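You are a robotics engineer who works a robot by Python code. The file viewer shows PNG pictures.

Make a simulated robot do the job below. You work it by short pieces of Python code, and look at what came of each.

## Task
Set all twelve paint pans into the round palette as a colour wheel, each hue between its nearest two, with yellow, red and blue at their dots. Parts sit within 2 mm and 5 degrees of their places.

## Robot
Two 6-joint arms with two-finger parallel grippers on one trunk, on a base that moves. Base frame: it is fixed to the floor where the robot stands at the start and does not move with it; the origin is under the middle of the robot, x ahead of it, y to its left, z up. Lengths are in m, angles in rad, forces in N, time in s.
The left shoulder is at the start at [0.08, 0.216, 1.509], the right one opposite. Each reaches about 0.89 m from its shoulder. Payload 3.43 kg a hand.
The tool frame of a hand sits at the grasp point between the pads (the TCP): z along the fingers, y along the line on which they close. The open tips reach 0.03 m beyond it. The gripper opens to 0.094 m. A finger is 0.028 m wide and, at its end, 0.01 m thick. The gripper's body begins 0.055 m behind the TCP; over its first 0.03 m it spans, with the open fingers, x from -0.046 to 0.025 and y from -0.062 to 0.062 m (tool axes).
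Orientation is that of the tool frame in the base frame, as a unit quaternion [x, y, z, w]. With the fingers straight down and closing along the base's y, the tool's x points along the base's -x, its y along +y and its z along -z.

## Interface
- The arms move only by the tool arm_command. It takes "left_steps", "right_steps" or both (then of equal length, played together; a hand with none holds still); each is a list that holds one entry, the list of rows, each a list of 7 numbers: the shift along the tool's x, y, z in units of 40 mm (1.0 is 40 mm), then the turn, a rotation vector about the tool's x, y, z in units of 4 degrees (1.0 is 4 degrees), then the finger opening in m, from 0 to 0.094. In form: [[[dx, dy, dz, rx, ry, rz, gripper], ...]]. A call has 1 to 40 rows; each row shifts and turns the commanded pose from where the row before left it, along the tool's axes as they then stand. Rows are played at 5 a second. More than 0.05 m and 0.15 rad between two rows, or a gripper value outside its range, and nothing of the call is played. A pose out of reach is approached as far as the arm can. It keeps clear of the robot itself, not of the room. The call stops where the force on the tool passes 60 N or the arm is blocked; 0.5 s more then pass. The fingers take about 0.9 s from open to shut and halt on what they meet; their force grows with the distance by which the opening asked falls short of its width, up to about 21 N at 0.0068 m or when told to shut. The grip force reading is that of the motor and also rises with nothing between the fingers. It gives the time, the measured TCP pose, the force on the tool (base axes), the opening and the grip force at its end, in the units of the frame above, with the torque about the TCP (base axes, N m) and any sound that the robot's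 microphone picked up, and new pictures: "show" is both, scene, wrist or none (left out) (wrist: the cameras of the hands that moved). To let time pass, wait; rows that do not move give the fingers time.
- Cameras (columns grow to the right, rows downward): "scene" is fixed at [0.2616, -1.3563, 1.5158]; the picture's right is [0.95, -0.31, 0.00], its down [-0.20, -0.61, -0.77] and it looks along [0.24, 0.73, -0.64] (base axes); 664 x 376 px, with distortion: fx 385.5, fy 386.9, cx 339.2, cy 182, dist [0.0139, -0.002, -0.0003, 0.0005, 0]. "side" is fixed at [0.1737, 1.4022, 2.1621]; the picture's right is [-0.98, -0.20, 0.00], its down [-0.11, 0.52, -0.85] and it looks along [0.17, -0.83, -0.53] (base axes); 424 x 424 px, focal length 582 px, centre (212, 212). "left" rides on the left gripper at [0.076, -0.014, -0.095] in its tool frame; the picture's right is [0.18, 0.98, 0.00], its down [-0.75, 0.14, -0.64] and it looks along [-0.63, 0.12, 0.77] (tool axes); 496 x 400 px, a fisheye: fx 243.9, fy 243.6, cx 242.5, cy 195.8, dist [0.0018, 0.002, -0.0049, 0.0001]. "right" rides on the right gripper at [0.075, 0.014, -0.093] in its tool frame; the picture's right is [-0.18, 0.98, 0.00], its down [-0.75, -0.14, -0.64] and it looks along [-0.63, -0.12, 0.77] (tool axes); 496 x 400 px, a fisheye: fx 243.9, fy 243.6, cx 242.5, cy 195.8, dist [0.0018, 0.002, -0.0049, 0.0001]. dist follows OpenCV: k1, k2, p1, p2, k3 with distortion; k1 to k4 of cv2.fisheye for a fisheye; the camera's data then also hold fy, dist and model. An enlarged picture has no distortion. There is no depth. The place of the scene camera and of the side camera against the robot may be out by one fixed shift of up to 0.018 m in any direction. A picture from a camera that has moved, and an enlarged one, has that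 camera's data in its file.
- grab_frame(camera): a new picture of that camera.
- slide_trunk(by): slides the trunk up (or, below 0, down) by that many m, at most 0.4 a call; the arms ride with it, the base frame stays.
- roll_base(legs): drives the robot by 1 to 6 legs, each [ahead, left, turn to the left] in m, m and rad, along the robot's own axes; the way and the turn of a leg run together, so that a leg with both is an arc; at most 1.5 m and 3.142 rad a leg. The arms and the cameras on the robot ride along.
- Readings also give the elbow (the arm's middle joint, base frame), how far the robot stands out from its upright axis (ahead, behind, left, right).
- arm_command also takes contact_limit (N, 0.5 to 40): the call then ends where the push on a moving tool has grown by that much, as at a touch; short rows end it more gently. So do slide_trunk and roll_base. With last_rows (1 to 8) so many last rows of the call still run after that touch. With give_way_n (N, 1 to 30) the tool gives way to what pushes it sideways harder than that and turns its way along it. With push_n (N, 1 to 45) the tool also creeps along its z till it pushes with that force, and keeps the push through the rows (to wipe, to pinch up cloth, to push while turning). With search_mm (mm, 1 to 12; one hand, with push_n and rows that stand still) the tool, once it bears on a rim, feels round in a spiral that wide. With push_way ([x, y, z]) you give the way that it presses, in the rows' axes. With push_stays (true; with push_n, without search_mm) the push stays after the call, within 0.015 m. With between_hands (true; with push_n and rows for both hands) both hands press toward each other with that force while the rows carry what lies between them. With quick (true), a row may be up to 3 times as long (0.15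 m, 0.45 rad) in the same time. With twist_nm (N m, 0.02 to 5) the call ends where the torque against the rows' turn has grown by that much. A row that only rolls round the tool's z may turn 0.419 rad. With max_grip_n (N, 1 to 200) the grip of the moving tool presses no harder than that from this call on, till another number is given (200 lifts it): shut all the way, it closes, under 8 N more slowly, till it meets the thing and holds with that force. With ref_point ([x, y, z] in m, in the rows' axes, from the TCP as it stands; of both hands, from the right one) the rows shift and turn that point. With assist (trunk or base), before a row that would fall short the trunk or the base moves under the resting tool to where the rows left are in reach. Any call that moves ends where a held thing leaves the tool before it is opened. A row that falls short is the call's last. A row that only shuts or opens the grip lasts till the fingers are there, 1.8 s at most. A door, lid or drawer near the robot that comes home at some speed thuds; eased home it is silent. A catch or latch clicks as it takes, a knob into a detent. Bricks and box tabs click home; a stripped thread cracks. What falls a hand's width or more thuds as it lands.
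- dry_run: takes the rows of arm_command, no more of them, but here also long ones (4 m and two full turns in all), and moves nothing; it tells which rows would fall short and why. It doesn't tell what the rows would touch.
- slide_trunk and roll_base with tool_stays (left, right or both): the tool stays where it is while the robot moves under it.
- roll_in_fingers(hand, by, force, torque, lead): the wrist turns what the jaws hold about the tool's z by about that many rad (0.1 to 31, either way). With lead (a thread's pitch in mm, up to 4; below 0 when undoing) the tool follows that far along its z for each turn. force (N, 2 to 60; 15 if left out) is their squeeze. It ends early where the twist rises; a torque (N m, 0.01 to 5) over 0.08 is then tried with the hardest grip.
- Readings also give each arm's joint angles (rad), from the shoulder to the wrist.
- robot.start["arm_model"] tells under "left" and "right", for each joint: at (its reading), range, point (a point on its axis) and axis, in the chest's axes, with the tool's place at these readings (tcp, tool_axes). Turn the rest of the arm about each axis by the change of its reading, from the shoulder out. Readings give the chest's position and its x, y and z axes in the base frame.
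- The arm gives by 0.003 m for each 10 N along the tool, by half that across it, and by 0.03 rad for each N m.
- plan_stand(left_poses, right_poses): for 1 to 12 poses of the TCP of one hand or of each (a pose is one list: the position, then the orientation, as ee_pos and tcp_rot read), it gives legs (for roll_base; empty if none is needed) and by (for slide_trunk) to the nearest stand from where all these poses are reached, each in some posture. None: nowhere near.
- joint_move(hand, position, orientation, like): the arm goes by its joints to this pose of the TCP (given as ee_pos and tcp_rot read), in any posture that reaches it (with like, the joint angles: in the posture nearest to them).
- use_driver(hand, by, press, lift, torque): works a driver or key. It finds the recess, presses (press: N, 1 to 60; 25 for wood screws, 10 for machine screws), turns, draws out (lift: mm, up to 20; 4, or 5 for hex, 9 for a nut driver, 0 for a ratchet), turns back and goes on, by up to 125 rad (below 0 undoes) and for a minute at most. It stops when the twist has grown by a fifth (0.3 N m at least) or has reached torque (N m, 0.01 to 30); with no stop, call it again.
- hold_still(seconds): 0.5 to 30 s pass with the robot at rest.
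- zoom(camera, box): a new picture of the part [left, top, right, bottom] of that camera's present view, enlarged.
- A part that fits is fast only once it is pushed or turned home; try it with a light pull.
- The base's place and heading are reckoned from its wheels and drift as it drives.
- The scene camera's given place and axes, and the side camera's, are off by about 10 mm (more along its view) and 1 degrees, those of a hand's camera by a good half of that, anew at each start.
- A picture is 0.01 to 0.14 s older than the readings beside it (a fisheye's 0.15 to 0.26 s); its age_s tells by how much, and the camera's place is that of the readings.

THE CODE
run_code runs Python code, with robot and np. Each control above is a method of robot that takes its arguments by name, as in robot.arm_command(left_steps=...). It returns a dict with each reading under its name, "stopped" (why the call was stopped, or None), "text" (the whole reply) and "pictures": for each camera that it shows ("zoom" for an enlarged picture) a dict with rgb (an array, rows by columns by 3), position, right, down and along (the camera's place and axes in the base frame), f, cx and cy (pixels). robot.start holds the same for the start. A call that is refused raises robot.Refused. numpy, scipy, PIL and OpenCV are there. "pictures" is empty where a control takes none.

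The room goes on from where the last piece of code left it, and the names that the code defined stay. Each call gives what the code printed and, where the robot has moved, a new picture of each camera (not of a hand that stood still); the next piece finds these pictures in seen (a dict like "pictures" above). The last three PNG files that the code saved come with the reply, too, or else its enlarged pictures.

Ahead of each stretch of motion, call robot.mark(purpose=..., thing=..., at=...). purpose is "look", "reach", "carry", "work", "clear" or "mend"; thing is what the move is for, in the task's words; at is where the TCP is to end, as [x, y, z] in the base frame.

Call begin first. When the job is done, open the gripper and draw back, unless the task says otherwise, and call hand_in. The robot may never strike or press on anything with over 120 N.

Request:
begin()

```text
The code runs in /workdir/runs/start0.
clock: 0.0
left_ee_pos: [0.5868, -0.0783, 1.1092]
left_tcp_rot: [0.0, 1.0, 0.0, 0.0]
left_wrist_force: [0.5, 0.4, 0.6]
left_ft_torque: [0.0, -0.02, 0.02]
left_grip_width: 0.0937
left_finger_force: 0.1
left_joint angles: [-0.525, 0.733, 0.0, 1.114, 0.0, -1.847, 0.525]
left_elbow: [0.3141, 0.0817, 1.2619]
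right_ee_pos: [0.2977, -0.4308, 1.0357]
right_tcp_rot: [0.0, 1.0, 0.001, -0.001]
right_wrist_force: [0.0, -1.3, 0.1]
right_ft_torque: [-0.01, -0.01, 0.0]
right_grip_width: 0.0937
right_finger_force: 0.1
right_joint angles: [0.782, -0.098, 0.0, 2.091, 0.0, -1.993, -0.782]
right_elbow: [0.0807, -0.217, 1.1444]
trunk travel left (down, up): [-0.84, 0.0]
robot x, y, heading: [0.0003, -0.0022, 0.002]
stands out: [0.639, 0.333, 0.311, 0.494]
chest position: [0.0006, -0.0006, 1.5078]
chest axes: [[1.0, 0.0, -0.0002], [0.0, 1.0, 0.0001], [0.0002, -0.0001, 1.0]]
at 0 s; pictures: scene, right, left, side
```

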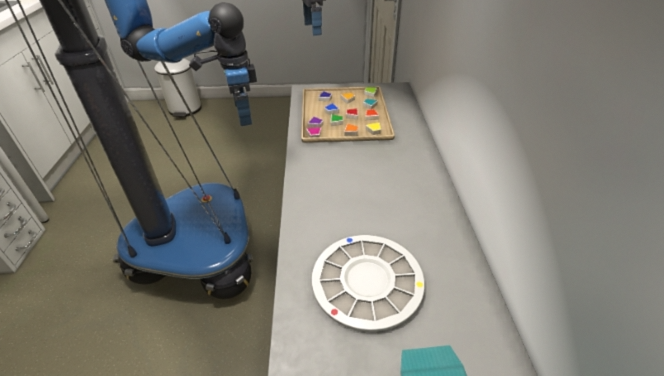

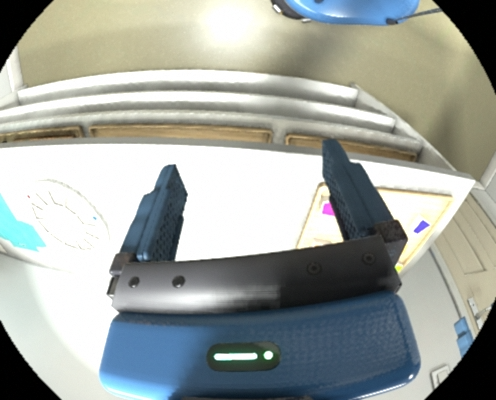

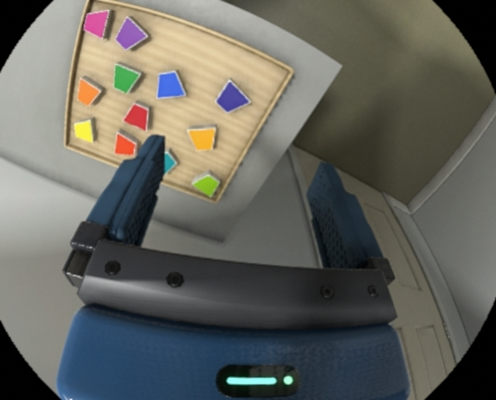

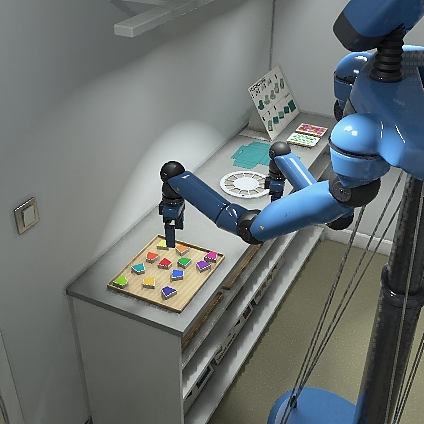

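```python
import numpy as np, cv2
from PIL import Image
print(robot.start.keys())
for k,v in robot.start['pictures'].items():
    print(k,{a:(b if a!='rgb' else b.shape) for a,b in v.items()})
print(robot.start['arm_model'])
z1=robot.zoom(camera='scene',box=[295,75,405,150])
z2=robot.zoom(camera='scene',box=[305,225,435,340])
z3=robot.zoom(camera='side',box=[100,225,230,320])
for i,z in enumerate([z1,z2,z3]):
    p=z['pictures']['zoom']
    print({a:(b if a!='rgb' else b.shape) for a,b in p.items()})
    Image.fromarray(p['rgb']).save(f'z{i}.png')
```

```text
dict_keys(['stopped', 'text', 'clock', 'left_ee_pos', 'left_tcp_rot', 'left_wrist_force', 'left_ft_torque', 'left_grip_width', 'left_finger_force', 'left_joint angles', 'left_elbow', 'right_ee_pos', 'right_tcp_rot', 'right_wrist_force', 'right_ft_torque', 'right_grip_width', 'right_finger_force', 'right_joint angles', 'right_elbow', 'trunk travel left (down, up)', 'robot x, y, heading', 'stands out', 'chest position', 'chest axes', 'pictures', 'arm_model'])
scene {'position': array([ 0.2616, -1.3563,  1.5158]), 'right': array([ 0.9496, -0.3135,  0.    ]), 'down': array([-0.2001, -0.6063, -0.7697]), 'along': array([ 0.2413,  0.7309, -0.6384]), 'f': 385.5, 'cx': 339.2, 'cy': 182.0, 'fy': 386.9, 'dist': array([ 0.0139, -0.002 , -0.0003,  0.0005,  0.    ]), 'model': 'radial', 'age_s': 0.023, 'rgb': (376, 664, 3)}
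right {'position': array([ 0.2235, -0.4183,  1.1283]), 'right': array([1.836e-01, 9.830e-01, 4.000e-04]), 'down': array([ 0.7545, -0.1413,  0.6409]), 'along': array([ 0.63  , -0.1175, -0.7676]), 'f': 243.9, 'cx': 242.5, 'cy': 195.8, 'fy': 243.6, 'dist': array([ 0.0018,  0.002 , -0.0049,  0.0001]), 'model': 'fisheye', 'age_s': 0.168, 'rgb': (400, 496, 3)}
left {'position': array([ 0.5111, -0.0911,  1.2042]), 'right': array([-1.832e-01,  9.830e-01,  9.000e-04]), 'down': array([0.7541, 0.14  , 0.6416]), 'along': array([ 0.6306,  0.1182, -0.767 ]), 'f': 243.9, 'cx': 242.5, 'cy': 195.8, 'fy': 243.6, 'dist': array([ 0.0018,  0.002 , -0.0049,  0.0001]), 'model': 'fisheye', 'age_s': 0.225, 'rgb': (400, 496, 3)}
side {'position': array([0.1737, 1.4022, 2.1621]), 'right': array([-0.9797, -0.2003,  0.    ]), 'down': array([-0.1064,  0.5208, -0.847 ]), 'along': array([ 0.1696, -0.8299, -0.5316]), 'f': 582.5, 'cx': 212.0, 'cy': 212.0, 'age_s': 0.047, 'rgb': (424, 424, 3)}
{'left': {'at': [-0.52482, 0.73286, 0.0, 1.11282, -0.00017, -1.84569, 0.52465], 'range': [[-1.8675, 1.8675], [-1.15192, 2.16421], [0.0, 0.0], [0.03491, 2.56563], [-2.86234, 2.86234], [-2.00713, 2.00713], [-3.00197, 3.00197]], 'point': [[0.0797, 0.2158, 0.1021], [0.0797, 0.2158, 0.0002], [0.1426, 0.1793, -0.0806], [0.3134, 0.0805, -0.2444], [0.4067, 0.0264, -0.2524], [0.5865, -0.0777, -0.1937], [0.5866, -0.0777, -0.2637]], 'axis': [[-0.0002, 0.0001, 1.0], [-0.5011, -0.8654, 0.0], [0.0, 0.0, 0.0], [-0.5011, -0.8654, 0.0], [-0.8328, 0.4823, -0.2717], [-0.5011, -0.8654, -0.0001], [-0.0002, 0.0, 1.0]], 'slides': [False, False, False, False, False, False, False], 'tcp': [0.5866, -0.0777, -0.3987], 'tool_axes': [[-1.0, 0.0002, -0.0002], [0.0002, 1.0, 0.0], [0.0002, 0.0, -1.0]]}, 'right': {'at': [0.78226, -0.09721, 0.0, 2.0909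, -0.00017, -1.99369, -0.78226], 'range': [[-1.8675, 1.8675], [-1.15192, 2.16421], [0.0, 0.0], [0.03491, 2.56563], [-2.86234, 2.86234], [-2.00713, 2.00713], [-3.00197, 3.00197]], 'point': [[0.0797, -0.2155, 0.1021], [0.0797, -0.2155, 0.0002], [0.0722, -0.208, -0.108], [0.081, -0.2167, -0.3641], [0.1575, -0.2927, -0.3561], [0.2971, -0.4315, -0.2674], [0.2971, -0.4315, -0.3374]], 'axis': [[0.0002, -0.0001, -1.0], [-0.7049, -0.7093, -0.0001], [0.0, 0.0, 0.0], [-0.7049, -0.7093, -0.0001], [0.6467, -0.6427, 0.4108], [-0.705, -0.7093, 0.0001], [0.0002, -0.0003, -1.0]], 'slides': [False, False, False, False, False, False, False], 'tcp': [0.2971, -0.4316, -0.4724], 'tool_axes': [[-1.0, 0.0, -0.0002], [0.0, 1.0, -0.0003], [0.0002, -0.0003, -1.0]]}}
{'position': array([ 0.2616, -1.3563,  1.5158]), 'right': array([ 0.9496, -0.3135,  0.    ]), 'down': array([-0.2001, -0.6063, -0.7697]), 'along': array([ 0.2413,  0.7309, -0.6384]), 'f': 1946.4, 'cx': 277.6, 'cy': 537.5, 'age_s': 0.023, 'rgb': (377, 664, 3)}
{'position': array([ 0.2616, -1.3563,  1.5158]), 'right': array([ 0.9496, -0.3135,  0.    ]), 'down': array([-0.2001, -0.6063, -0.7697]), 'along': array([ 0.2413,  0.7309, -0.6384]), 'f': 1270.5, 'cx': 230.5, 'cy': -141.2, 'age_s': 0.023, 'rgb': (377, 664, 3)}
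{'position': array([0.1737, 1.4022, 2.1621]), 'right': array([-0.9797, -0.2003,  0.    ]), 'down': array([-0.1064,  0.5208, -0.847 ]), 'along': array([ 0.1696, -0.8299, -0.5316]), 'f': 1899.7, 'cx': 365.3, 'cy': 14.7, 'age_s': 0.047, 'rgb': (424, 424, 3)}
at 0 s; pictures: z0.png, z1.png, z2.png
```

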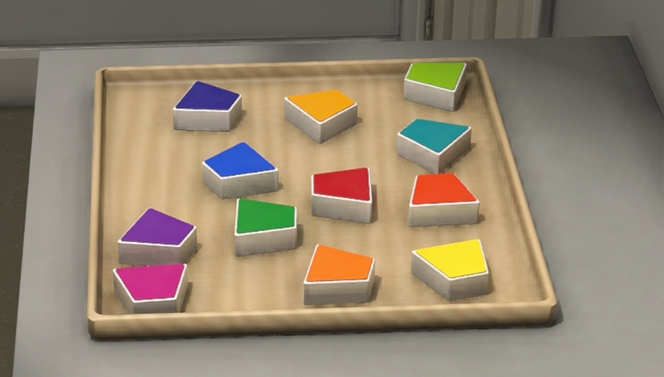

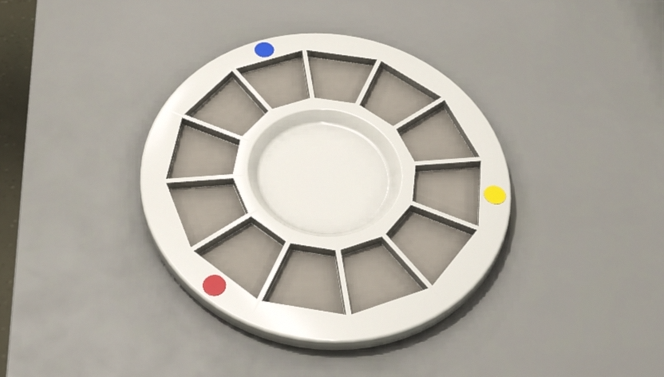

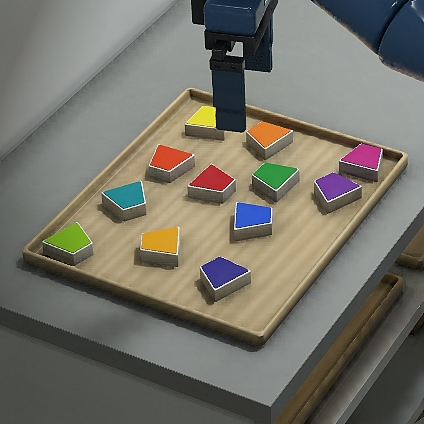

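```python
Z={}
def zoom(cam,box,name=None):
    z=robot.zoom(camera=cam,box=box)['pictures']['zoom']
    if name:
        Z[name]=z
        Image.fromarray(z['rgb']).save(name+'.png')
    return z
Z['s_tray']=z1['pictures']['zoom'];Z['s_pal']=z2['pictures']['zoom'];Z['d_tray']=z3['pictures']['zoom']
zoom('side',[215,155,285,225],'d_pal')
zoom('left',[55,0,305,205],'l_tray')
zoom('right',[0,150,140,270],'r_pal')
for k in Z: print(k,{a:(b if a!='rgb' else b.shape) for a,b in Z[k].items()})
```

```text
s_tray {'position': array([ 0.2616, -1.3563,  1.5158]), 'right': array([ 0.9496, -0.3135,  0.    ]), 'down': array([-0.2001, -0.6063, -0.7697]), 'along': array([ 0.2413,  0.7309, -0.6384]), 'f': 1946.4, 'cx': 277.6, 'cy': 537.5, 'age_s': 0.023, 'rgb': (377, 664, 3)}
s_pal {'position': array([ 0.2616, -1.3563,  1.5158]), 'right': array([ 0.9496, -0.3135,  0.    ]), 'down': array([-0.2001, -0.6063, -0.7697]), 'along': array([ 0.2413,  0.7309, -0.6384]), 'f': 1270.5, 'cx': 230.5, 'cy': -141.2, 'age_s': 0.023, 'rgb': (377, 664, 3)}
d_tray {'position': array([0.1737, 1.4022, 2.1621]), 'right': array([-0.9797, -0.2003,  0.    ]), 'down': array([-0.1064,  0.5208, -0.847 ]), 'along': array([ 0.1696, -0.8299, -0.5316]), 'f': 1899.7, 'cx': 365.3, 'cy': 14.7, 'age_s': 0.047, 'rgb': (424, 424, 3)}
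d_pal {'position': array([0.1737, 1.4022, 2.1621]), 'right': array([-0.9797, -0.2003,  0.    ]), 'down': array([-0.1064,  0.5208, -0.847 ]), 'along': array([ 0.1696, -0.8299, -0.5316]), 'f': 3528.1, 'cx': -18.2, 'cy': 345.3, 'age_s': 0.047, 'rgb': (424, 424, 3)}
l_tray {'position': array([ 0.5111, -0.0911,  1.2042]), 'right': array([-1.832e-01,  9.830e-01,  9.000e-04]), 'down': array([0.7541, 0.14  , 0.6416]), 'along': array([ 0.6306,  0.1182, -0.767 ]), 'f': 282.4, 'cx': 399.5, 'cy': 450.0, 'age_s': 0.225, 'rgb': (496, 496, 3)}
r_pal {'position': array([ 0.2235, -0.4183,  1.1283]), 'right': array([1.836e-01, 9.830e-01, 4.000e-04]), 'down': array([ 0.7545, -0.1413,  0.6409]), 'along': array([ 0.63  , -0.1175, -0.7676]), 'f': 417.5, 'cx': 682.5, 'cy': 205.5, 'age_s': 0.168, 'rgb': (496, 496, 3)}
at 0 s; pictures: d_pal.png, l_tray.png, r_pal.png
```

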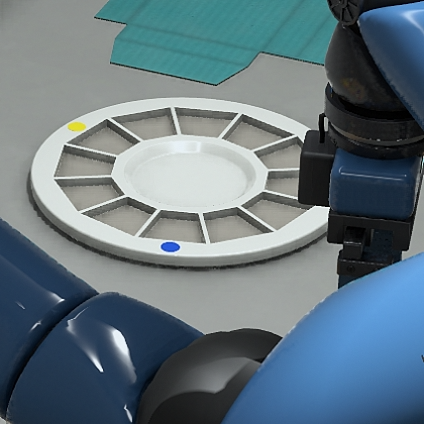

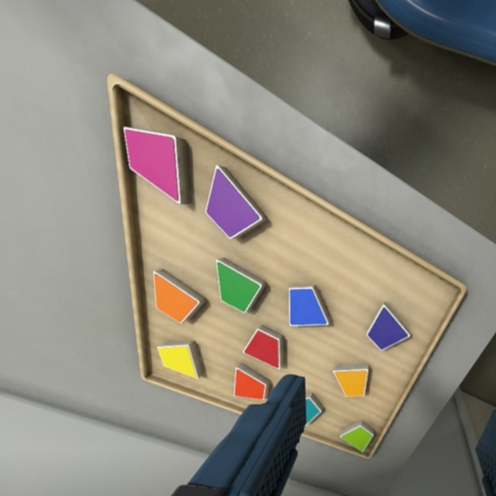

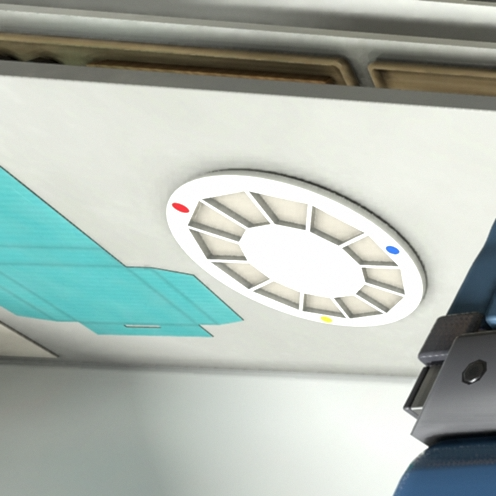

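```python
from scipy.spatial.transform import Rotation as Rot
from scipy.optimize import least_squares
def camR(p): return np.array([p['right'],p['down'],p['along']]).T
def rays(p,uv):
    uv=np.atleast_2d(np.array(uv,float))
    fy=p.get('fy',p['f'])
    K=np.array([[p['f'],0,p['cx']],[0,fy,p['cy']],[0,0,1]])
    if p.get('model')=='fisheye':
        x=(uv[:,0]-p['cx'])/p['f'];y=(uv[:,1]-p['cy'])/fy
        td=np.hypot(x,y);th=td.copy();k=p['dist']
        for _ in range(10):
            th=td/(1+k[0]*th**2+k[1]*th**4+k[2]*th**6+k[3]*th**8)
        s=np.sin(th)/np.maximum(td,1e-9)
        d=np.c_[x*s,y*s,np.cos(th)]
    elif p.get('model')=='radial':
        n=cv2.undistortPoints(uv[:,None,:],K,np.array(p['dist']))[:,0]
        d=np.c_[n,np.ones(len(n))]
    else:
        d=np.c_[(uv[:,0]-p['cx'])/p['f'],(uv[:,1]-p['cy'])/fy,np.ones(len(uv))]
    d=d@camR(p).T
    return d/np.linalg.norm(d,axis=1)[:,None]
def proj(p,X):
    X=np.atleast_2d(X); c=(X-p['position'])@camR(p)
    fy=p.get('fy',p['f'])
    if p.get('model')=='fisheye':
        r=np.hypot(c[:,0],c[:,1]);th=np.arctan2(r,c[:,2]);k=p['dist']
        td=th*(1+k[0]*th**2+k[1]*th**4+k[2]*th**6+k[3]*th**8)
        s=td/np.maximum(r,1e-12)
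        return np.c_[p['cx']+p['f']*c[:,0]*s,p['cy']+fy*c[:,1]*s]
    x=c[:,0]/c[:,2];y=c[:,1]/c[:,2]
    if p.get('model')=='radial':
        k=p['dist'];r2=x*x+y*y;m=1+k[0]*r2+k[1]*r2**2+k[4]*r2**3
        x,y=x*m+2*k[2]*x*y+k[3]*(r2+2*x*x),y*m+k[2]*(r2+2*y*y)+2*k[3]*x*y
    return np.c_[p['cx']+p['f']*x,p['cy']+fy*y]
def onz(p,uv,z):
    d=rays(p,uv);t=(z-p['position'][2])/d[:,2]
    return p['position']+d*t[:,None]
def tri(obs):
    A=np.zeros((3,3));b=np.zeros(3);L=[]
    for p,uv in obs:
        d=rays(p,uv)[0];M=np.eye(3)-np.outer(d,d);A+=M;b+=M@p['position'];L.append((M,p['position']))
    X=np.linalg.solve(A,b)
    return X,[np.linalg.norm(M@(X-o)) for M,o in L]
np.set_printoptions(precision=4,suppress=True,linewidth=160)
pts={'indigo':((207,97),(224,270),(388,327)),'amber':((321,102),(162,240),(352,382)),'lime':((436,74),(68,236),(357,436)),
'blue':((240,160),(253,215),(307,306)),'red':((342,184),(213,179),(264,347)),'teal':((433,134),(125,195),None),
'verm':((442,188),(171,157),(250,383)),'green':((265,215),(274,176),(239,285)),'violet':((156,227),(337,186),(232,205)),
'magenta':((151,279),(362,157),(152,162)),'orange':((339,264),(269,134),(175,296)),'yellow':((453,258),None,(177,360))}
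for k,v in pts.items():
    o=[(Z[c],u) for c,u in zip(['s_tray','d_tray','l_tray'],v) if u]
    X,e=tri(o);print(k,X,np.array(e), tri(o[:2])[0])
for k,v in {'b':((264,49),(170,247),(392,250)),'y':((494,195),(76,127),(326,319)),'r':((214,285),None,(180,208))}.items():
    o=[(Z[c],u) for c,u in zip(['s_pal','d_pal','r_pal'],v) if u]
    X,e=tri(o);print(k,X,np.array(e), tri(o[:2])[0])
```

```text
indigo [ 0.6236 -0.0923  0.8557] [0.0063 0.0128 0.0114] [ 0.6279 -0.1017  0.8561]
amber [ 0.7023 -0.1278  0.8549] [0.0052 0.0134 0.0101] [ 0.7056 -0.1349  0.8568]
lime [ 0.8001 -0.1125  0.8533] [0.0043 0.0177 0.0138] [ 0.8048 -0.1178  0.8575]
blue [ 0.6182 -0.1885  0.8541] [0.0058 0.0134 0.0123] [ 0.6219 -0.1996  0.856 ]
red [ 0.6771 -0.2429  0.8529] [0.0051 0.0153 0.0123] [ 0.6804 -0.2521  0.8564]
teal [ 0.7679 -0.2026  0.8559] [0.0098 0.0098] [ 0.7679 -0.2026  0.8559]
verm [ 0.7364 -0.2711  0.8522] [0.0035 0.0163 0.0162] [ 0.7402 -0.2815  0.8578]
green [ 0.6123 -0.2635  0.8518] [0.005  0.0147 0.0137] [ 0.6162 -0.2746  0.8551]
violet [ 0.5396 -0.2571  0.8541] [0.0063 0.0135 0.0116] [ 0.542  -0.2698  0.8565]
magenta [ 0.5217 -0.3195  0.8534] [0.0062 0.0135 0.0097] [ 0.5238 -0.3293  0.8561]
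orange [ 0.6378 -0.3392  0.8515] [0.0039 0.0158 0.0152] [ 0.6412 -0.3505  0.8567]
yellow [ 0.7119 -0.352   0.8435] [0.0022 0.0022] [ 0.7119 -0.352   0.8435]
b [ 0.478  -0.7848  0.8393] [0.0048 0.0208 0.0191] [ 0.4768 -0.7988  0.8525]
y [ 0.5773 -0.9477  0.8375] [0.0048 0.0237 0.0215] [ 0.5738 -0.9579  0.8547]
r [ 0.3888 -0.9432  0.8198] [0.0015 0.0015] [ 0.3888 -0.9432  0.8198]
at 0 s; pictures: none, as the robot has not moved
```

```python
S=robot.start['pictures']['scene'];D=robot.start['pictures']['side']
print('counter edge scene',onz(S,[(292,85),(283,200),(270,370)],0.83))
print('counter back scene',onz(S,[(409,83),(462,210),(537,372)],0.83))
print('counter side',onz(D,[(183,333),(66,290),(325,148)],0.83))
print('tray corners',onz(Z['s_tray'],[(97,68),(482,58),(556,303),(88,318)],0.845))
print('base outline',onz(S,[(118,250),(150,272),(205,277),(247,250),(243,205),(215,184)],0.2))
print('base outline',onz(S,[(130,282),(228,298),(250,270)],0.0))
P=Z['s_pal']
print('pal',onz(P,[(141,175),(511,190),(325,33),(330,340)],0.84))
print('outer',onz(P,[(305,50),(379,61),(444,99),(480,160),(477,230),(429,289),(348,314),(259,300),(192,250),(166,182),(183,116),(234,70)],0.84))
print('inner',onz(P,[(312,98),(358,104),(397,129),(415,164),(412,205),(386,237),(339,251),(288,242),(250,216),(234,179),(242,138),(271,111)],0.84))
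print('yellow pan',onz(Z['s_tray'],[(412,252),(480,238),(489,271),(449,280)],0.853))
print('verm pan',onz(Z['s_tray'],[(416,174),(454,173),(479,202),(409,205)],0.853))
a=zoom('side',[90,0,260,70],'a');b=zoom('scene',[100,150,280,320],'b');c=zoom('scene',[335,100,400,145],'c')
```

```text
counter edge scene [[ 0.5313  0.0611  0.83  ]
 [ 0.3568 -0.595   0.83  ]
 [ 0.2442 -1.0218  0.83  ]]
counter back scene [[ 0.9819 -0.0693  0.83  ]
 [ 0.7841 -0.7759  0.83  ]
 [ 0.686  -1.1701  0.83  ]]
counter side [[ 0.5432  0.0622  0.83  ]
 [ 1.0017 -0.064   0.83  ]
 [ 0.1471 -1.4105  0.83  ]]
tray corners [[ 0.5601 -0.0136  0.845 ]
 [ 0.845  -0.0898  0.845 ]
 [ 0.7548 -0.4231  0.845 ]
 [ 0.47   -0.3472  0.845 ]]
base outline [[-0.3112  0.0117  0.2   ]
 [-0.1729 -0.1585  0.2   ]
 [ 0.0424 -0.2566  0.2   ]
 [ 0.2262 -0.1668  0.2   ]
 [ 0.2473  0.1305  0.2   ]
 [ 0.1277  0.341   0.2   ]]
base outline [[-0.3248 -0.0078  0.    ]
 [ 0.1009 -0.2402  0.    ]
 [ 0.2174 -0.1158  0.    ]]
pal [[ 0.3631 -0.866   0.84  ]
 [ 0.5828 -0.9507  0.84  ]
 [ 0.52   -0.789   0.84  ]
 [ 0.4359 -1.0099  0.84  ]]
outer [[ 0.5007 -0.7996  0.84  ]
 [ 0.5462 -0.8254  0.84  ]
 [ 0.5746 -0.8704  0.84  ]
 [ 0.5747 -0.9236  0.84  ]
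 [ 0.549  -0.9704  0.84  ]
 [ 0.5036 -0.998   0.84  ]
 [ 0.4519 -0.998   0.84  ]
 [ 0.4057 -0.9733  0.84  ]
 [ 0.3781 -0.9288  0.84  ]
 [ 0.3768 -0.8762  0.84  ]
 [ 0.4022 -0.8288  0.84  ]
 [ 0.4474 -0.8014  0.84  ]]
inner [[ 0.4898 -0.8416  0.84  ]
 [ 0.5175 -0.8561  0.84  ]
 [ 0.5339 -0.8837  0.84  ]
 [ 0.5334 -0.9133  0.84  ]
 [ 0.5185 -0.9412  0.84  ]
 [ 0.4937 -0.9574  0.84  ]
 [ 0.4627 -0.9575  0.84  ]
 [ 0.4354 -0.9419  0.84  ]
 [ 0.4194 -0.917   0.84  ]
 [ 0.4187 -0.8877  0.84  ]
 [ 0.4339 -0.8585  0.84  ]
 [ 0.4596 -0.8433  0.84  ]]
yellow pan [[ 0.6857 -0.3496  0.853 ]
 [ 0.7343 -0.3473  0.853 ]
 [ 0.724  -0.3865  0.853 ]
 [ 0.6957 -0.3885  0.853 ]]
verm pan [[ 0.7255 -0.2551  0.853 ]
 [ 0.7508 -0.262   0.853 ]
 [ 0.7518 -0.3039  0.853 ]
 [ 0.7056 -0.2929  0.853 ]]
at 0 s; pictures: a.png, b.png, c.png
```

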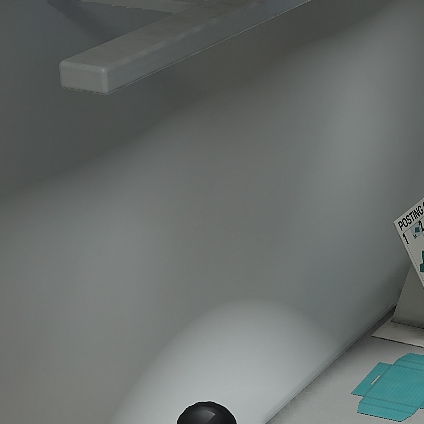

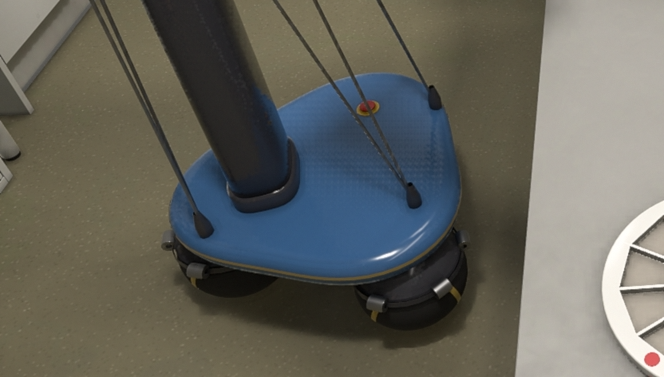

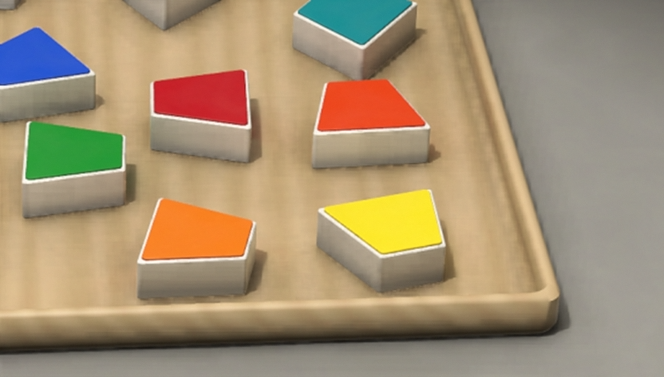

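```python
AM=robot.start['arm_model']
def fk(hand,q,pts=False):
    m=AM[hand];R=np.eye(3);t=np.zeros(3);out=[]
    for i in range(7):
        ax=np.array(m['axis'][i]);p=np.array(m['point'][i])
        out.append(R@p+t)
        if np.linalg.norm(ax)<.5: continue
        Ri=Rot.from_rotvec(ax/np.linalg.norm(ax)*(q[i]-m['at'][i])).as_matrix()
        t=t+R@(p-Ri@p);R=R@Ri
    T=R@np.array(m['tcp'])+t;A=R@np.array(m['tool_axes']).T
    return (T,A,out) if pts else (T,A)
# planar table: (q2,q4) -> reach r, height dz of TCP rel. shoulder with tool down
q0=np.array(AM['left']['at'])
tab=[]
for q2 in np.linspace(-1.15,2.16,111):
    for q4 in np.linspace(0.035,2.565,86):
        q6=-(q2+q4)
        if abs(q6)>2.007: continue
        T,A,o=fk('left',[0,q2,0,q4,0,q6,0],True)
        tab.append((q2,q4,q6,T[0]-0.0797,T[2],o[3][0]-0.0797,o[3][2],A[2,2]))
tab=np.array(tab);print(tab[:,7].min(),tab[:,7].max())
for dz in np.arange(-0.55,-0.2,0.025):
    s=tab[np.abs(tab[:,4]-dz)<0.005]
    print(round(dz,3),s[:,3].min().round(3),s[:,3].max().round(3),s[s[:,3].argmin(),:3],s[s[:,3].argmax(),:3])
def uv(X): 
    X=np.atleast_2d(X);return np.c_[0.9666*X[:,0]-0.2562*X[:,1],0.2562*X[:,0]+0.9666*X[:,1]]
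P0={}
for k,v in pts.items():
    o=[(Z[c],u) for c,u in zip(['s_tray','d_tray','l_tray'],v) if u]
    P0[k]=tri(o)[0];print(k,uv(P0[k]))
print(onz(S,[(18,270),(45,228),(50,205),(100,120),(185,115)],0.0))
```

```text
-1.000000005467148 -0.9999999887750012
-0.55 -0.593 0.591 [-1.15    0.2136  0.9364] [ 0.9865  0.1243 -1.1107]
-0.525 -0.604 0.606 [-1.1199  0.0648  1.0551] [ 1.0165  0.1541 -1.1706]
-0.5 -0.614 0.619 [-1.15    0.0648  1.0852] [ 1.0165  0.2434 -1.2599]
-0.475 -0.008 0.628 [-1.15   2.565 -1.415] [ 1.1068  0.1243 -1.2311]
-0.45 0.102 0.64 [-0.7287  2.565  -1.8363] [ 1.1369  0.1541 -1.291 ]
-0.425 0.475 0.648 [ 0.3846  1.6125 -1.9972] [ 1.1068  0.3029 -1.4097]
-0.4 0.521 0.656 [ 0.5351  1.4637 -1.9988] [ 1.1971  0.1838 -1.3809]
-0.375 0.546 0.663 [ 0.6254  1.3744 -1.9998] [ 1.1971  0.2731 -1.4702]
-0.35 0.577 0.669 [ 0.7457  1.2554 -2.0011] [ 1.2573  0.2136 -1.4709]
-0.325 0.591 0.674 [ 0.8059  1.1958 -2.0017] [ 1.2874  0.2434 -1.5307]
-0.3 0.61 0.678 [ 0.8962  1.1065 -2.0027] [ 1.3475  0.1838 -1.5314]
-0.275 0.627 0.68 [ 0.9865  1.0172 -2.0037] [ 1.3776  0.1838 -1.5615]
-0.25 0.636 0.683 [ 1.0466  0.9577 -2.0043] [ 1.4077  0.2136 -1.6213]
-0.225 0.648 0.684 [ 1.1369  0.8684 -2.0053] [ 1.4378  0.2136 -1.6514]
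indigo [[0.6264 0.0705]]
amber [[0.7116 0.0564]]
lime [[0.8022 0.0963]]
blue [[ 0.6459 -0.0238]]
red [[ 0.7167 -0.0613]]
teal [[0.7942 0.0009]]
verm [[ 0.7813 -0.0734]]
green [[ 0.6594 -0.0978]]
violet [[ 0.5874 -0.1103]]
magenta [[ 0.5861 -0.1752]]
orange [[ 0.7034 -0.1645]]
yellow [[ 0.7783 -0.1579]]
[[-0.8377  0.236   0.    ]
 [-0.7827  0.5076  0.    ]
 [-0.7992  0.7019  0.    ]
 [-0.6595  1.645   0.    ]
 [-0.0479  1.5249  0.    ]]
at 0 s; pictures: none, as the robot has not moved
```

```python
def topview(p,c,half,z,res=0.0005):
    n=int(2*half/res)
    gx,gy=np.meshgrid(np.arange(n),np.arange(n))
    # image: right=+x, up=+y
    X=np.c_[c[0]-half+gx.ravel()*res,c[1]+half-gy.ravel()*res,np.full(n*n,z)]
    u=proj(p,X).astype(np.float32).reshape(n,n,2)
    return cv2.remap(p['rgb'],u[...,0],u[...,1],cv2.INTER_CUBIC)
Image.fromarray(topview(Z['s_tray'],(0.66,-0.22),0.22,0.853)).save('t1.png')
Image.fromarray(topview(Z['l_tray'],(0.66,-0.22),0.22,0.853)).save('t2.png')
zoom('side',[40,270,220,424],'d_front')
```

```text
at 0 s; pictures: t1.png, t2.png, d_front.png
```

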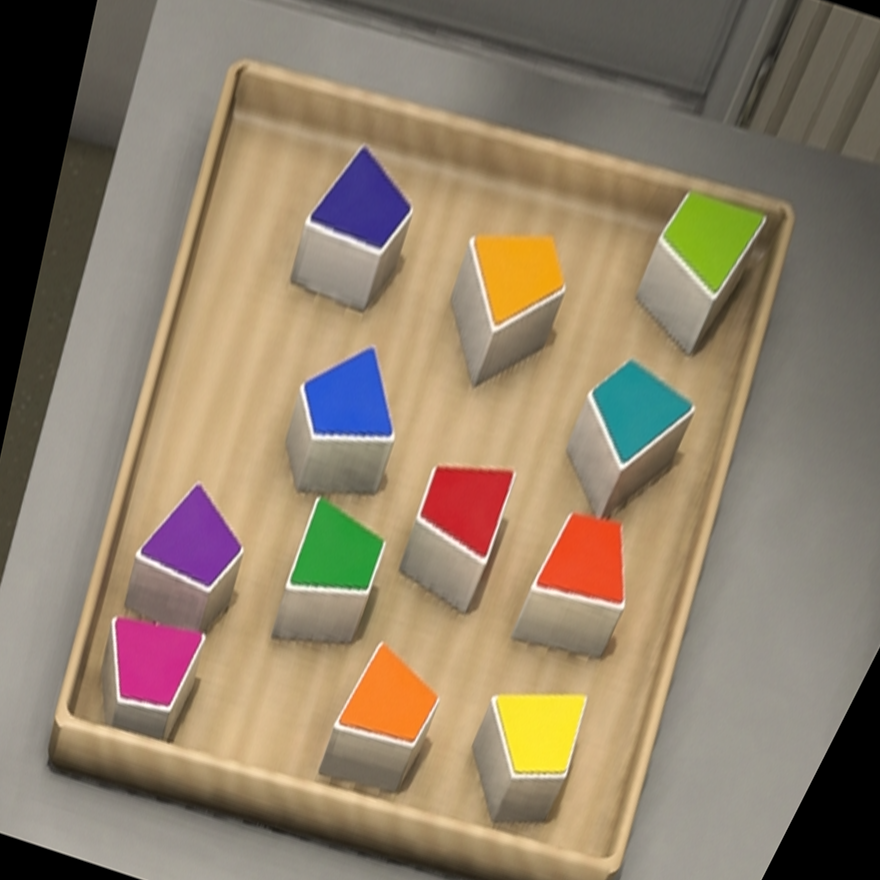

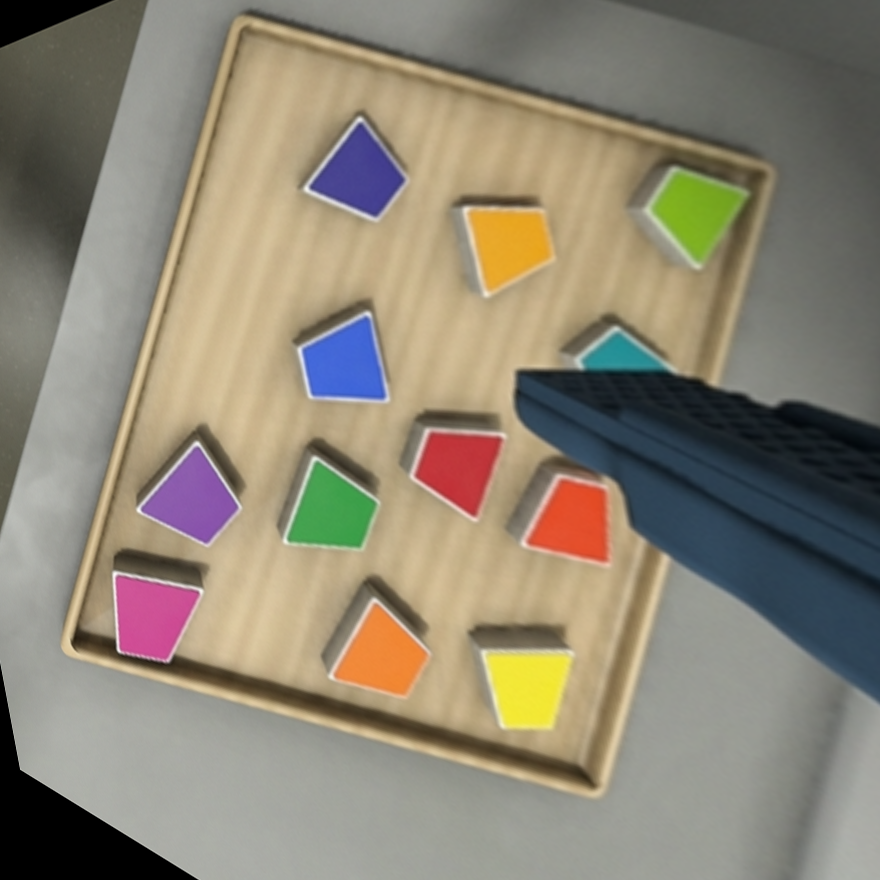

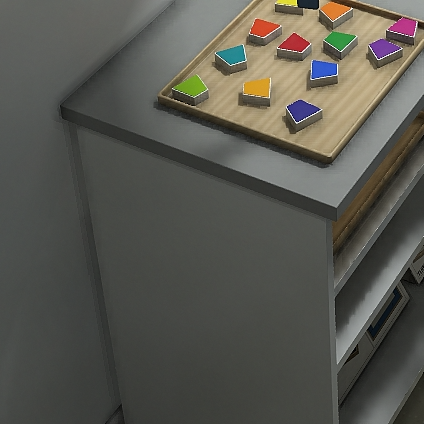

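```python
from scipy.ndimage import map_coordinates, gaussian_filter, gaussian_filter1d
import copy,pickle
st=robot.start
Rt0=np.array(st['chest axes']).T@np.array(AM['left']['tool_axes']).T
def orth(R): 
    U,_,V=np.linalg.svd(R);return U@V
Rt0=orth(Rt0)
RM=Rt0.T@orth(camR(st['pictures']['left'])); TM=Rt0.T@(st['pictures']['left']['position']-np.array(st['left_ee_pos']))
print(RM.T,TM)
def toolpose(p):
    R=orth(camR(p))@RM.T
    return p['position']-R@TM,R
HE=np.zeros(6)   # camera correction: shift (camera axes), rotvec (camera axes)
def fix(p,he=None):
    he=HE if he is None else he
    R=orth(camR(p));q=dict(p)
    q['position']=p['position']+R@he[:3]
    R2=R@Rot.from_rotvec(he[3:]).as_matrix()
    q['right'],q['down'],q['along']=R2.T
    return q
# paint outline: long half width, short half width, half depth ; local x = outward
PS=np.array([0.0222,0.0123,0.0185])
def trap(s=None):
    a,b,d=PS if s is None else s
    return np.array([[d,-a,0],[d,a,0],[-d,b,0],[-d,-b,0]])
def place(L,x,y,z,al):
    c,s=np.cos(al),np.sin(al)
    return L@np.array([[c,s,0],[-s,c,0],[0,0,1]])+np.array([x,y,z])
t2c={'indigo':(358,172,141.6),'amber':(509,244,195),'lime':(694,211,-32),'blue':(342,364,14),'teal':(622,372,-51.6),'red':(456,465,-17.5),
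'verm':(573,515,-102),'green':(336,510,161),'violet':(194,497,138),'magenta':(151,619,78),'orange':(383,654,151),'yellow':(527,689,89)}
PAN={k:np.array([0.44+v[0]*0.0005,0.0-v[1]*0.0005,0.853,np.radians(v[2])]) for k,v in t2c.items()}
def samp(img,uvs):
    return np.stack([map_coordinates(img[...,c],[uvs[...,1],uvs[...,0]],order=1,mode='nearest') for c in range(3)],-1)
def boxfor(wide,X,pad=8,minw=60):
    u=proj(fix(wide),X);lo=u.min(0)-pad;hi=u.max(0)+pad
    H,W=wide['rgb'].shape[:2]
    c=(lo+hi)/2;h=max((hi-lo).max(),minw)/2
    b=[max(0,c[0]-h),max(0,c[1]-h),min(W,c[0]+h),min(H,c[1]+h)]
    return [int(round(x)) for x in b]
def paint_edges(z,poly_uv,w,n=14,col=None):
    img=gaussian_filter(z['rgb'].astype(float),(0.7,0.7,0));H,W=img.shape[:2]
    c=poly_uv.mean(0)
    if col is None:
        g=c+(poly_uv-c)[None]*np.linspace(0,0.5,6)[:,None,None]
        col=np.median(samp(img,g).reshape(-1,3),0)
    out=[]
    t=np.arange(-w,w+6,0.25)
    for e in range(4):
        a,b=poly_uv[e],poly_uv[(e+1)%4];d=(b-a)/np.linalg.norm(b-a);nn=np.array([d[1],-d[0]])
        if nn@(a-c)<0: nn=-nn
        for f in np.linspace(0.14,0.86,n):
            p0=a+(b-a)*f;uvs=p0+t[:,None]*nn
            if uvs.min()<1 or uvs[:,0].max()>W-2 or uvs[:,1].max()>H-2: continue
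            pr=samp(img,uvs)
            if np.linalg.norm(pr[0]-col)>45: continue
            ch=np.argmin(col)   # the darkest channel rises at the white rim
            s=pr[:,ch]-np.median(pr[:6,ch])
            i=np.argmax(s>45)
            if s[i]<=45: continue
            pk=s[i:i+20].max();j=i+np.argmax(s[i:i+20])
            rim=pr[j]
            if pk<60 or rim.min()<110: continue
            k=j
            while k>0 and s[k]>pk/2:k-=1
            tt=t[k]+0.25*(pk/2-s[k])/(s[k+1]-s[k])
            out.append((e,*(p0+tt*nn)))
    return np.array(out).reshape(-1,3)
def linedist(P,ed):
    e=ed[:,0].astype(int);a=P[e];b=P[(e+1)%len(P)];d=b-a;d/=np.linalg.norm(d,axis=1)[:,None]
    return (ed[:,1]-a[:,0])*d[:,1]-(ed[:,2]-a[:,1])*d[:,0]
def fit_pan(z,pose,freez=False,ws=(22,10,6),cam=None):
    cam=fix(z) if cam is None else cam
    pose=np.array(pose,float)
    for w in ws:
        P=proj(cam,place(trap(),*pose))
        w=min(w,0.3*np.linalg.norm(P[0]-P[2]))
        ed=paint_edges(z,P,w)
        if len(ed)<12: return pose,ed,99
        idx=[0,1,2,3] if freez else [0,1,3]
        def res(x):
            q=pose.copy();q[idx]=x
            return linedist(proj(cam,place(trap(),*q)),ed)
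        r=least_squares(res,pose[idx],loss='soft_l1',f_scale=1.0,x_scale=[0.001]*(len(idx)-1)+[0.03])
        pose[idx]=r.x
    return pose,ed,np.sqrt(np.mean(res(r.x)**2))
def draw(z,polys=(),eds=(),cam=None,s=1):
    im=cv2.resize(z['rgb'],None,fx=s,fy=s,interpolation=cv2.INTER_CUBIC)
    cam=fix(z) if cam is None else cam
    for X in polys:
        u=(proj(cam,X)+0.5)*s-0.5
        cv2.polylines(im,[np.round(u*16).astype(np.int32)],True,(0,255,255),1,cv2.LINE_AA,4)
    for ed in eds:
        for e in ed: cv2.circle(im,tuple(np.round(((e[-2:]+0.5)*s-0.5)*16).astype(int)),20,(0,0,0),-1,cv2.LINE_AA,4)
    return im
def mosaic(ims,name,cols=4,size=330):
    ims=[cv2.resize(i,(size,size),interpolation=cv2.INTER_AREA) for i in ims]
    while len(ims)%cols: ims.append(np.zeros_like(ims[0]))
    Image.fromarray(np.vstack([np.hstack(ims[i:i+cols]) for i in range(0,len(ims),cols)])).save(name)
OBS=[]; VIEW=[0]; STAND=0
def look_pans(names,wide=None,name='m.png',keep=True):
    wide=robot.grab_frame(camera='left')['pictures']['left'] if wide is None else wide
    VIEW[0]+=1;ims=[];out={}
    for k in names:
        X=place(trap(),*PAN[k]);u=proj(fix(wide),X)
        if u[:,0].min()<4 or u[:,0].max()>492 or u[:,1].min()<4 or u[:,1].max()>396: continue
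        z=zoom('left',boxfor(wide,X))
        pose,ed,rms=fit_pan(z,PAN[k])
        cnt=[int((ed[:,0]==e).sum()) for e in range(4)]
        print(k,pose[:3],round(np.degrees(pose[3]),1),'d mm',((pose-PAN[k])[:2]*1000).round(1),cnt,round(rms,2),z['f'])
        ims.append(draw(z,[place(trap(),*pose)],[ed]))
        if rms<50 and min(cnt)>=4:
            out[k]=pose
            if keep: OBS.append(dict(kind='pan',k=k,z=z,ed=ed,view=VIEW[0],stand=STAND))
    if ims: mosaic(ims,name,cols=min(4,len(ims)),size=330 if len(ims)>2 else 496)
    return out
o=look_pans(list(PAN))
PAN.update(o)
```

```text
[[ 0.1834  0.983  -0.0008]
 [-0.7541  0.1402 -0.6416]
 [-0.6306  0.1183  0.767 ]] [ 0.0757 -0.0128 -0.095 ]
indigo [ 0.6213 -0.0878  0.853 ] 142.0 d mm [ 2.3 -1.8] [14, 14, 14, 14] 0.44 1652.1
amber [ 0.6961 -0.1211  0.853 ] 193.7 d mm [1.6 0.9] [14, 14, 14, 14] 0.28 1810.5
lime [ 0.7865 -0.1042  0.853 ] -33.4 d mm [-0.5  1.3] [13, 14, 14, 14] 0.33 1850.3
blue [ 0.611 -0.182  0.853] 12.3 d mm [-0. -0.] [14, 14, 14, 14] 0.34 1410.3
teal [ 0.751 -0.186  0.853] -51.6 d mm [0. 0.] [0, 3, 0, 0] 99 1722.8
red [ 0.6679 -0.2324  0.853 ] -19.0 d mm [-0.1  0.1] [14, 14, 14, 14] 0.18 1408.1
verm [ 0.7274 -0.2589  0.853 ] -103.1 d mm [ 0.9 -1.4] [14, 14, 14, 14] 0.4 1434.4
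green [ 0.6075 -0.2561  0.853 ] 160.1 d mm [-0.5 -1.1] [14, 14, 14, 14] 0.32 1193.7
violet [ 0.5377 -0.2505  0.853 ] 138.6 d mm [ 0.7 -2. ] [14, 14, 14, 14] 0.34 867.9
magenta [ 0.5153 -0.3093  0.853 ] 78.5 d mm [-0.2  0.2] [14, 14, 14, 14] 0.54 719.4
orange [ 0.6325 -0.3282  0.853 ] 150.4 d mm [ 1.  -1.2] [14, 14, 14, 14] 0.12 968.8
yellow [ 0.7039 -0.3446  0.853 ] 89.5 d mm [ 0.4 -0.1] [14, 14, 14, 14] 0.42 1068.3
at 0 s; pictures: m.png
```

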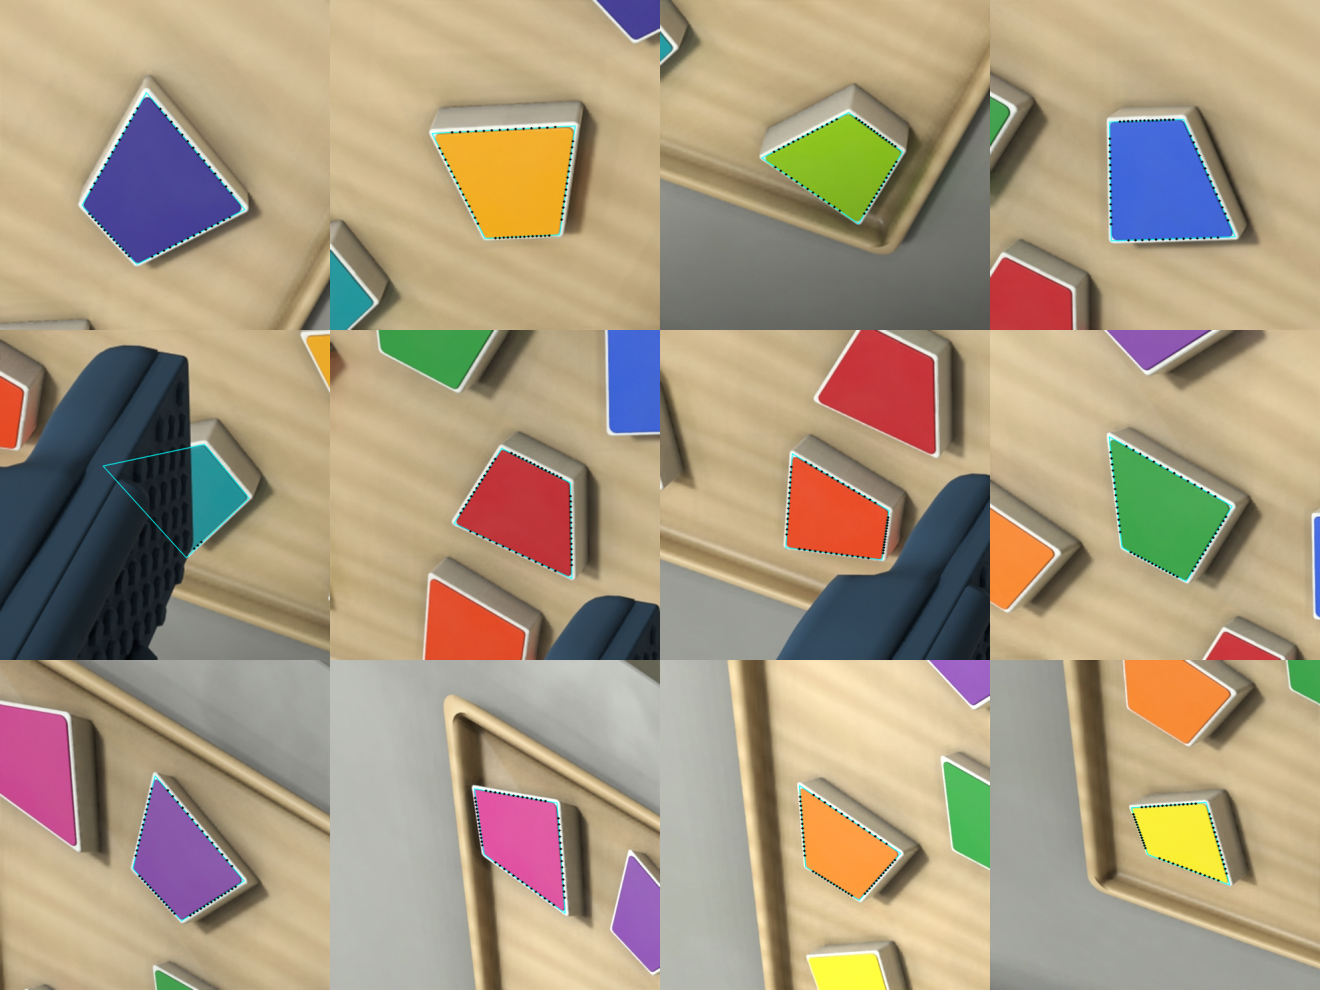

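```python
def Rdown(psi): return Rot.from_euler('z',psi).as_matrix()@np.diag([-1.,1,-1])
def yaw_of(R): return np.arctan2(R[1,1],R[0,1])-np.pi/2
def wrap(a): return (a+np.pi)%(2*np.pi)-np.pi
CUR={}
def sense():
    w=robot.grab_frame(camera='left')['pictures']['left']
    p,R=toolpose(w);CUR.update(p=p,R=R,wide=w);return p,R
def prof(t,flat=0.0):
    # smooth 0..1 profile, with a share 'flat' at constant speed
    t=np.clip(t,0,1);a=(1-flat)/2;v=1/(1-a)
    def ramp(x): return v*(x/2-a/(2*np.pi)*np.sin(np.pi*x/a))
    return np.where(t<a,ramp(np.minimum(t,a)),np.where(t>1-a,1-ramp(np.minimum(1-t,a)),v*(t-a/2)))
def rows_from(p,R,poses,grips):
    rows=[]
    for (p2,R2),g in zip(poses,grips):
        rows.append([float(x) for x in [*(R.T@(p2-p)/0.04),*(Rot.from_matrix(R.T@R2).as_rotvec()/np.radians(4)),g]]);p,R=p2,R2
    return rows
def plan(segs,g0,grip=None,start=None):
    # segs: (delta[x,y,z,yaw], first row, rows, flat); the hand's lean is taken out on the way
    p,R=start if start else (CUR['p'],CUR['R']);psi=yaw_of(R)
    N=max(s[1]+s[2] for s in segs);lean=Rot.from_matrix(R@Rdown(psi).T).as_rotvec()
    poses=[];gs=[]
    for i in range(1,N+1):
        d=sum(np.array(s[0],float)*float(prof((i-s[1])/s[2],s[3])) for s in segs)
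        poses.append((p+d[:3],Rot.from_rotvec(lean*(1-i/N)).as_matrix()@Rdown(psi+d[3])))
        gs.append(g0 if grip is None or i<=grip[1] else grip[0])
    rows=rows_from(p,R,poses,gs);a=np.array(rows)
    print('rows',N,'max step',(np.linalg.norm(a[:,:3],axis=1).max()*0.04).round(4),(np.linalg.norm(a[:,3:6],axis=1).max()*np.radians(4)).round(3))
    return rows
LAST={}
def play(rows,**kw):
    r=robot.arm_command(left_steps=[rows],**kw);LAST.clear();LAST.update(r);report(r);return r
def report(r):
    p,R=sense()
    print('t',r['clock'],'stopped',r['stopped'],'| p',p,'yaw',np.degrees(yaw_of(R)).round(2),'lean',np.degrees(R[:2,2]).round(2),'| F',r['left_wrist_force'],'w',r['left_grip_width'],'gf',r['left_finger_force'],'| q',r['left_joint angles'],'chest',r['chest position'])
    for l in r['text'].split('\n'):
        if 'sound' in l or 'heard' in l: print(l)
sense()
rows=plan([([0,0,1.04-CUR['p'][2],np.radians(56.6)],0,11,0.4)],0.06)
d=robot.dry_run(left_steps=[rows]);print(d['text'])
robot.mark(purpose='reach',thing='lime (yellow-green) paint pan',at=[0.587,-0.078,1.04])
r=play(rows);print(r['text'])
o=look_pans(list(PAN))
```

```text
rows 11 max step 0.009 0.128
every row is in reach
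t 2.6 stopped None | p [ 0.5874 -0.0787  1.0403] yaw 56.8 lean [-0.1   0.16] | F [-0.6, 0.4, -0.3] w 0.06 gf 0.1 | q [-0.525, 0.717, 0.0, 0.923, -0.002, -1.642, 1.515] chest [0.0007, -0.0006, 1.5078]
clock: 2.6
left_ee_pos: [0.5861, -0.0778, 1.0389]
left_tcp_rot: [-0.474, 0.88, 0.001, 0.0]
left_wrist_force: [-0.6, 0.4, -0.3]
left_ft_torque: [0.0, -0.01, 0.01]
left_grip_width: 0.06
left_finger_force: 0.1
left_joint angles: [-0.525, 0.717, 0.0, 0.923, -0.002, -1.642, 1.515]
left_elbow: [0.3087, 0.0795, 1.2581]
right_ee_pos: [0.2979, -0.4309, 1.0354]
right_tcp_rot: [0.0, 1.0, 0.001, -0.001]
right_wrist_force: [-0.7, -0.1, -0.1]
right_ft_torque: [0.01, -0.03, 0.0]
right_grip_width: 0.0937
right_finger_force: 0.0
right_joint angles: [0.782, -0.096, 0.0, 2.089, 0.0, -1.993, -0.782]
right_elbow: [0.0807, -0.217, 1.1444]
left joints allow a turn about the tool's z of: [4.363, -1.396]
trunk travel left (down, up): [-0.84, 0.0]
robot x, y, heading: [0.0003, -0.0022, 0.002]
stands out: [0.64, 0.333, 0.311, 0.494]
chest position: [0.0007, -0.0006, 1.5078]
chest axes: [[1.0, 0.0, -0.0003], [0.0, 1.0, 0.0001], [0.0003, -0.0001, 1.0]]
indigo [ 0.6215 -0.0893  0.853 ] 142.5 d mm [ 0.1 -1.5] [14, 14, 14, 14] 0.53 1620.2
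amber [ 0.6964 -0.1219  0.853 ] 194.1 d mm [ 0.3 -0.8] [14, 14, 14, 14] 0.34 1397.5
lime [ 0.7864 -0.1049  0.853 ] -32.7 d mm [-0.1 -0.6] [14, 14, 14, 14] 0.6 1241.8
teal [ 0.7518 -0.1867  0.853 ] -51.2 d mm [ 0.8 -0.7] [14, 14, 14, 14] 0.59 892.1
at 3 s; pictures: scene, left, side, m.png
```

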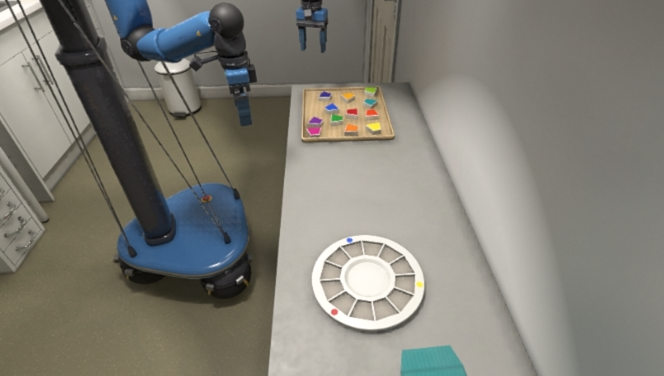

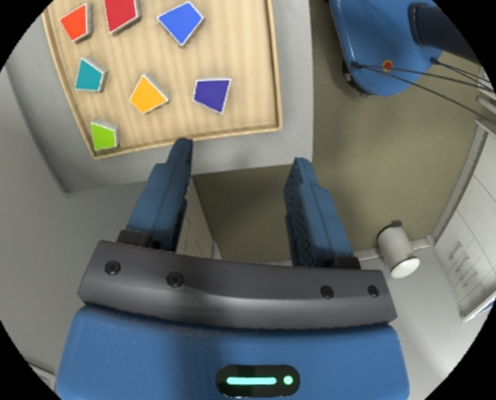

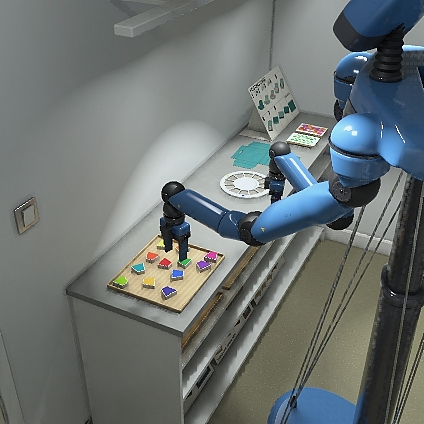

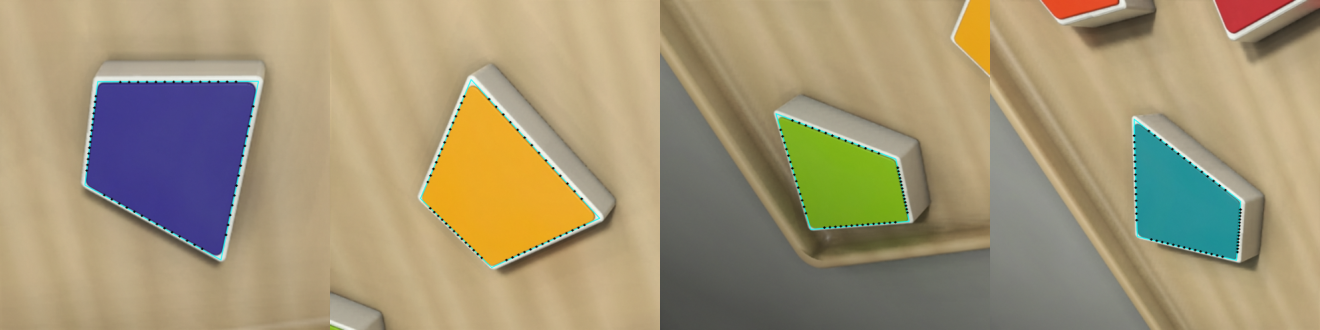

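```python
g=robot.grab_frame(camera='left');print(g['text'],g.keys())
print(toolpose(g['pictures']['left'])[0],toolpose(seen['left'])[0],toolpose(OBS[-1]['z'])[0],toolpose(OBS[-4]['z'])[0])
print(robot.dry_run(left_steps=[[[0,0,0,0,0,0,0.06]]]))
T,A=fk('left',r['left_joint angles']);print(T+np.array(r['chest position']))
```

```text
taken dict_keys(['stopped', 'text', 'taken', 'pictures'])
[ 0.5874 -0.0787  1.0403] [ 0.5874 -0.0787  1.0403] [ 0.5874 -0.0787  1.0403] [ 0.5874 -0.0787  1.0403]
{'stopped': None, 'text': 'every row is in reach', 'every row is in reach': '', 'pictures': {}}
[ 0.5869 -0.0778  1.0393]
at 3 s; pictures: scene, side
```

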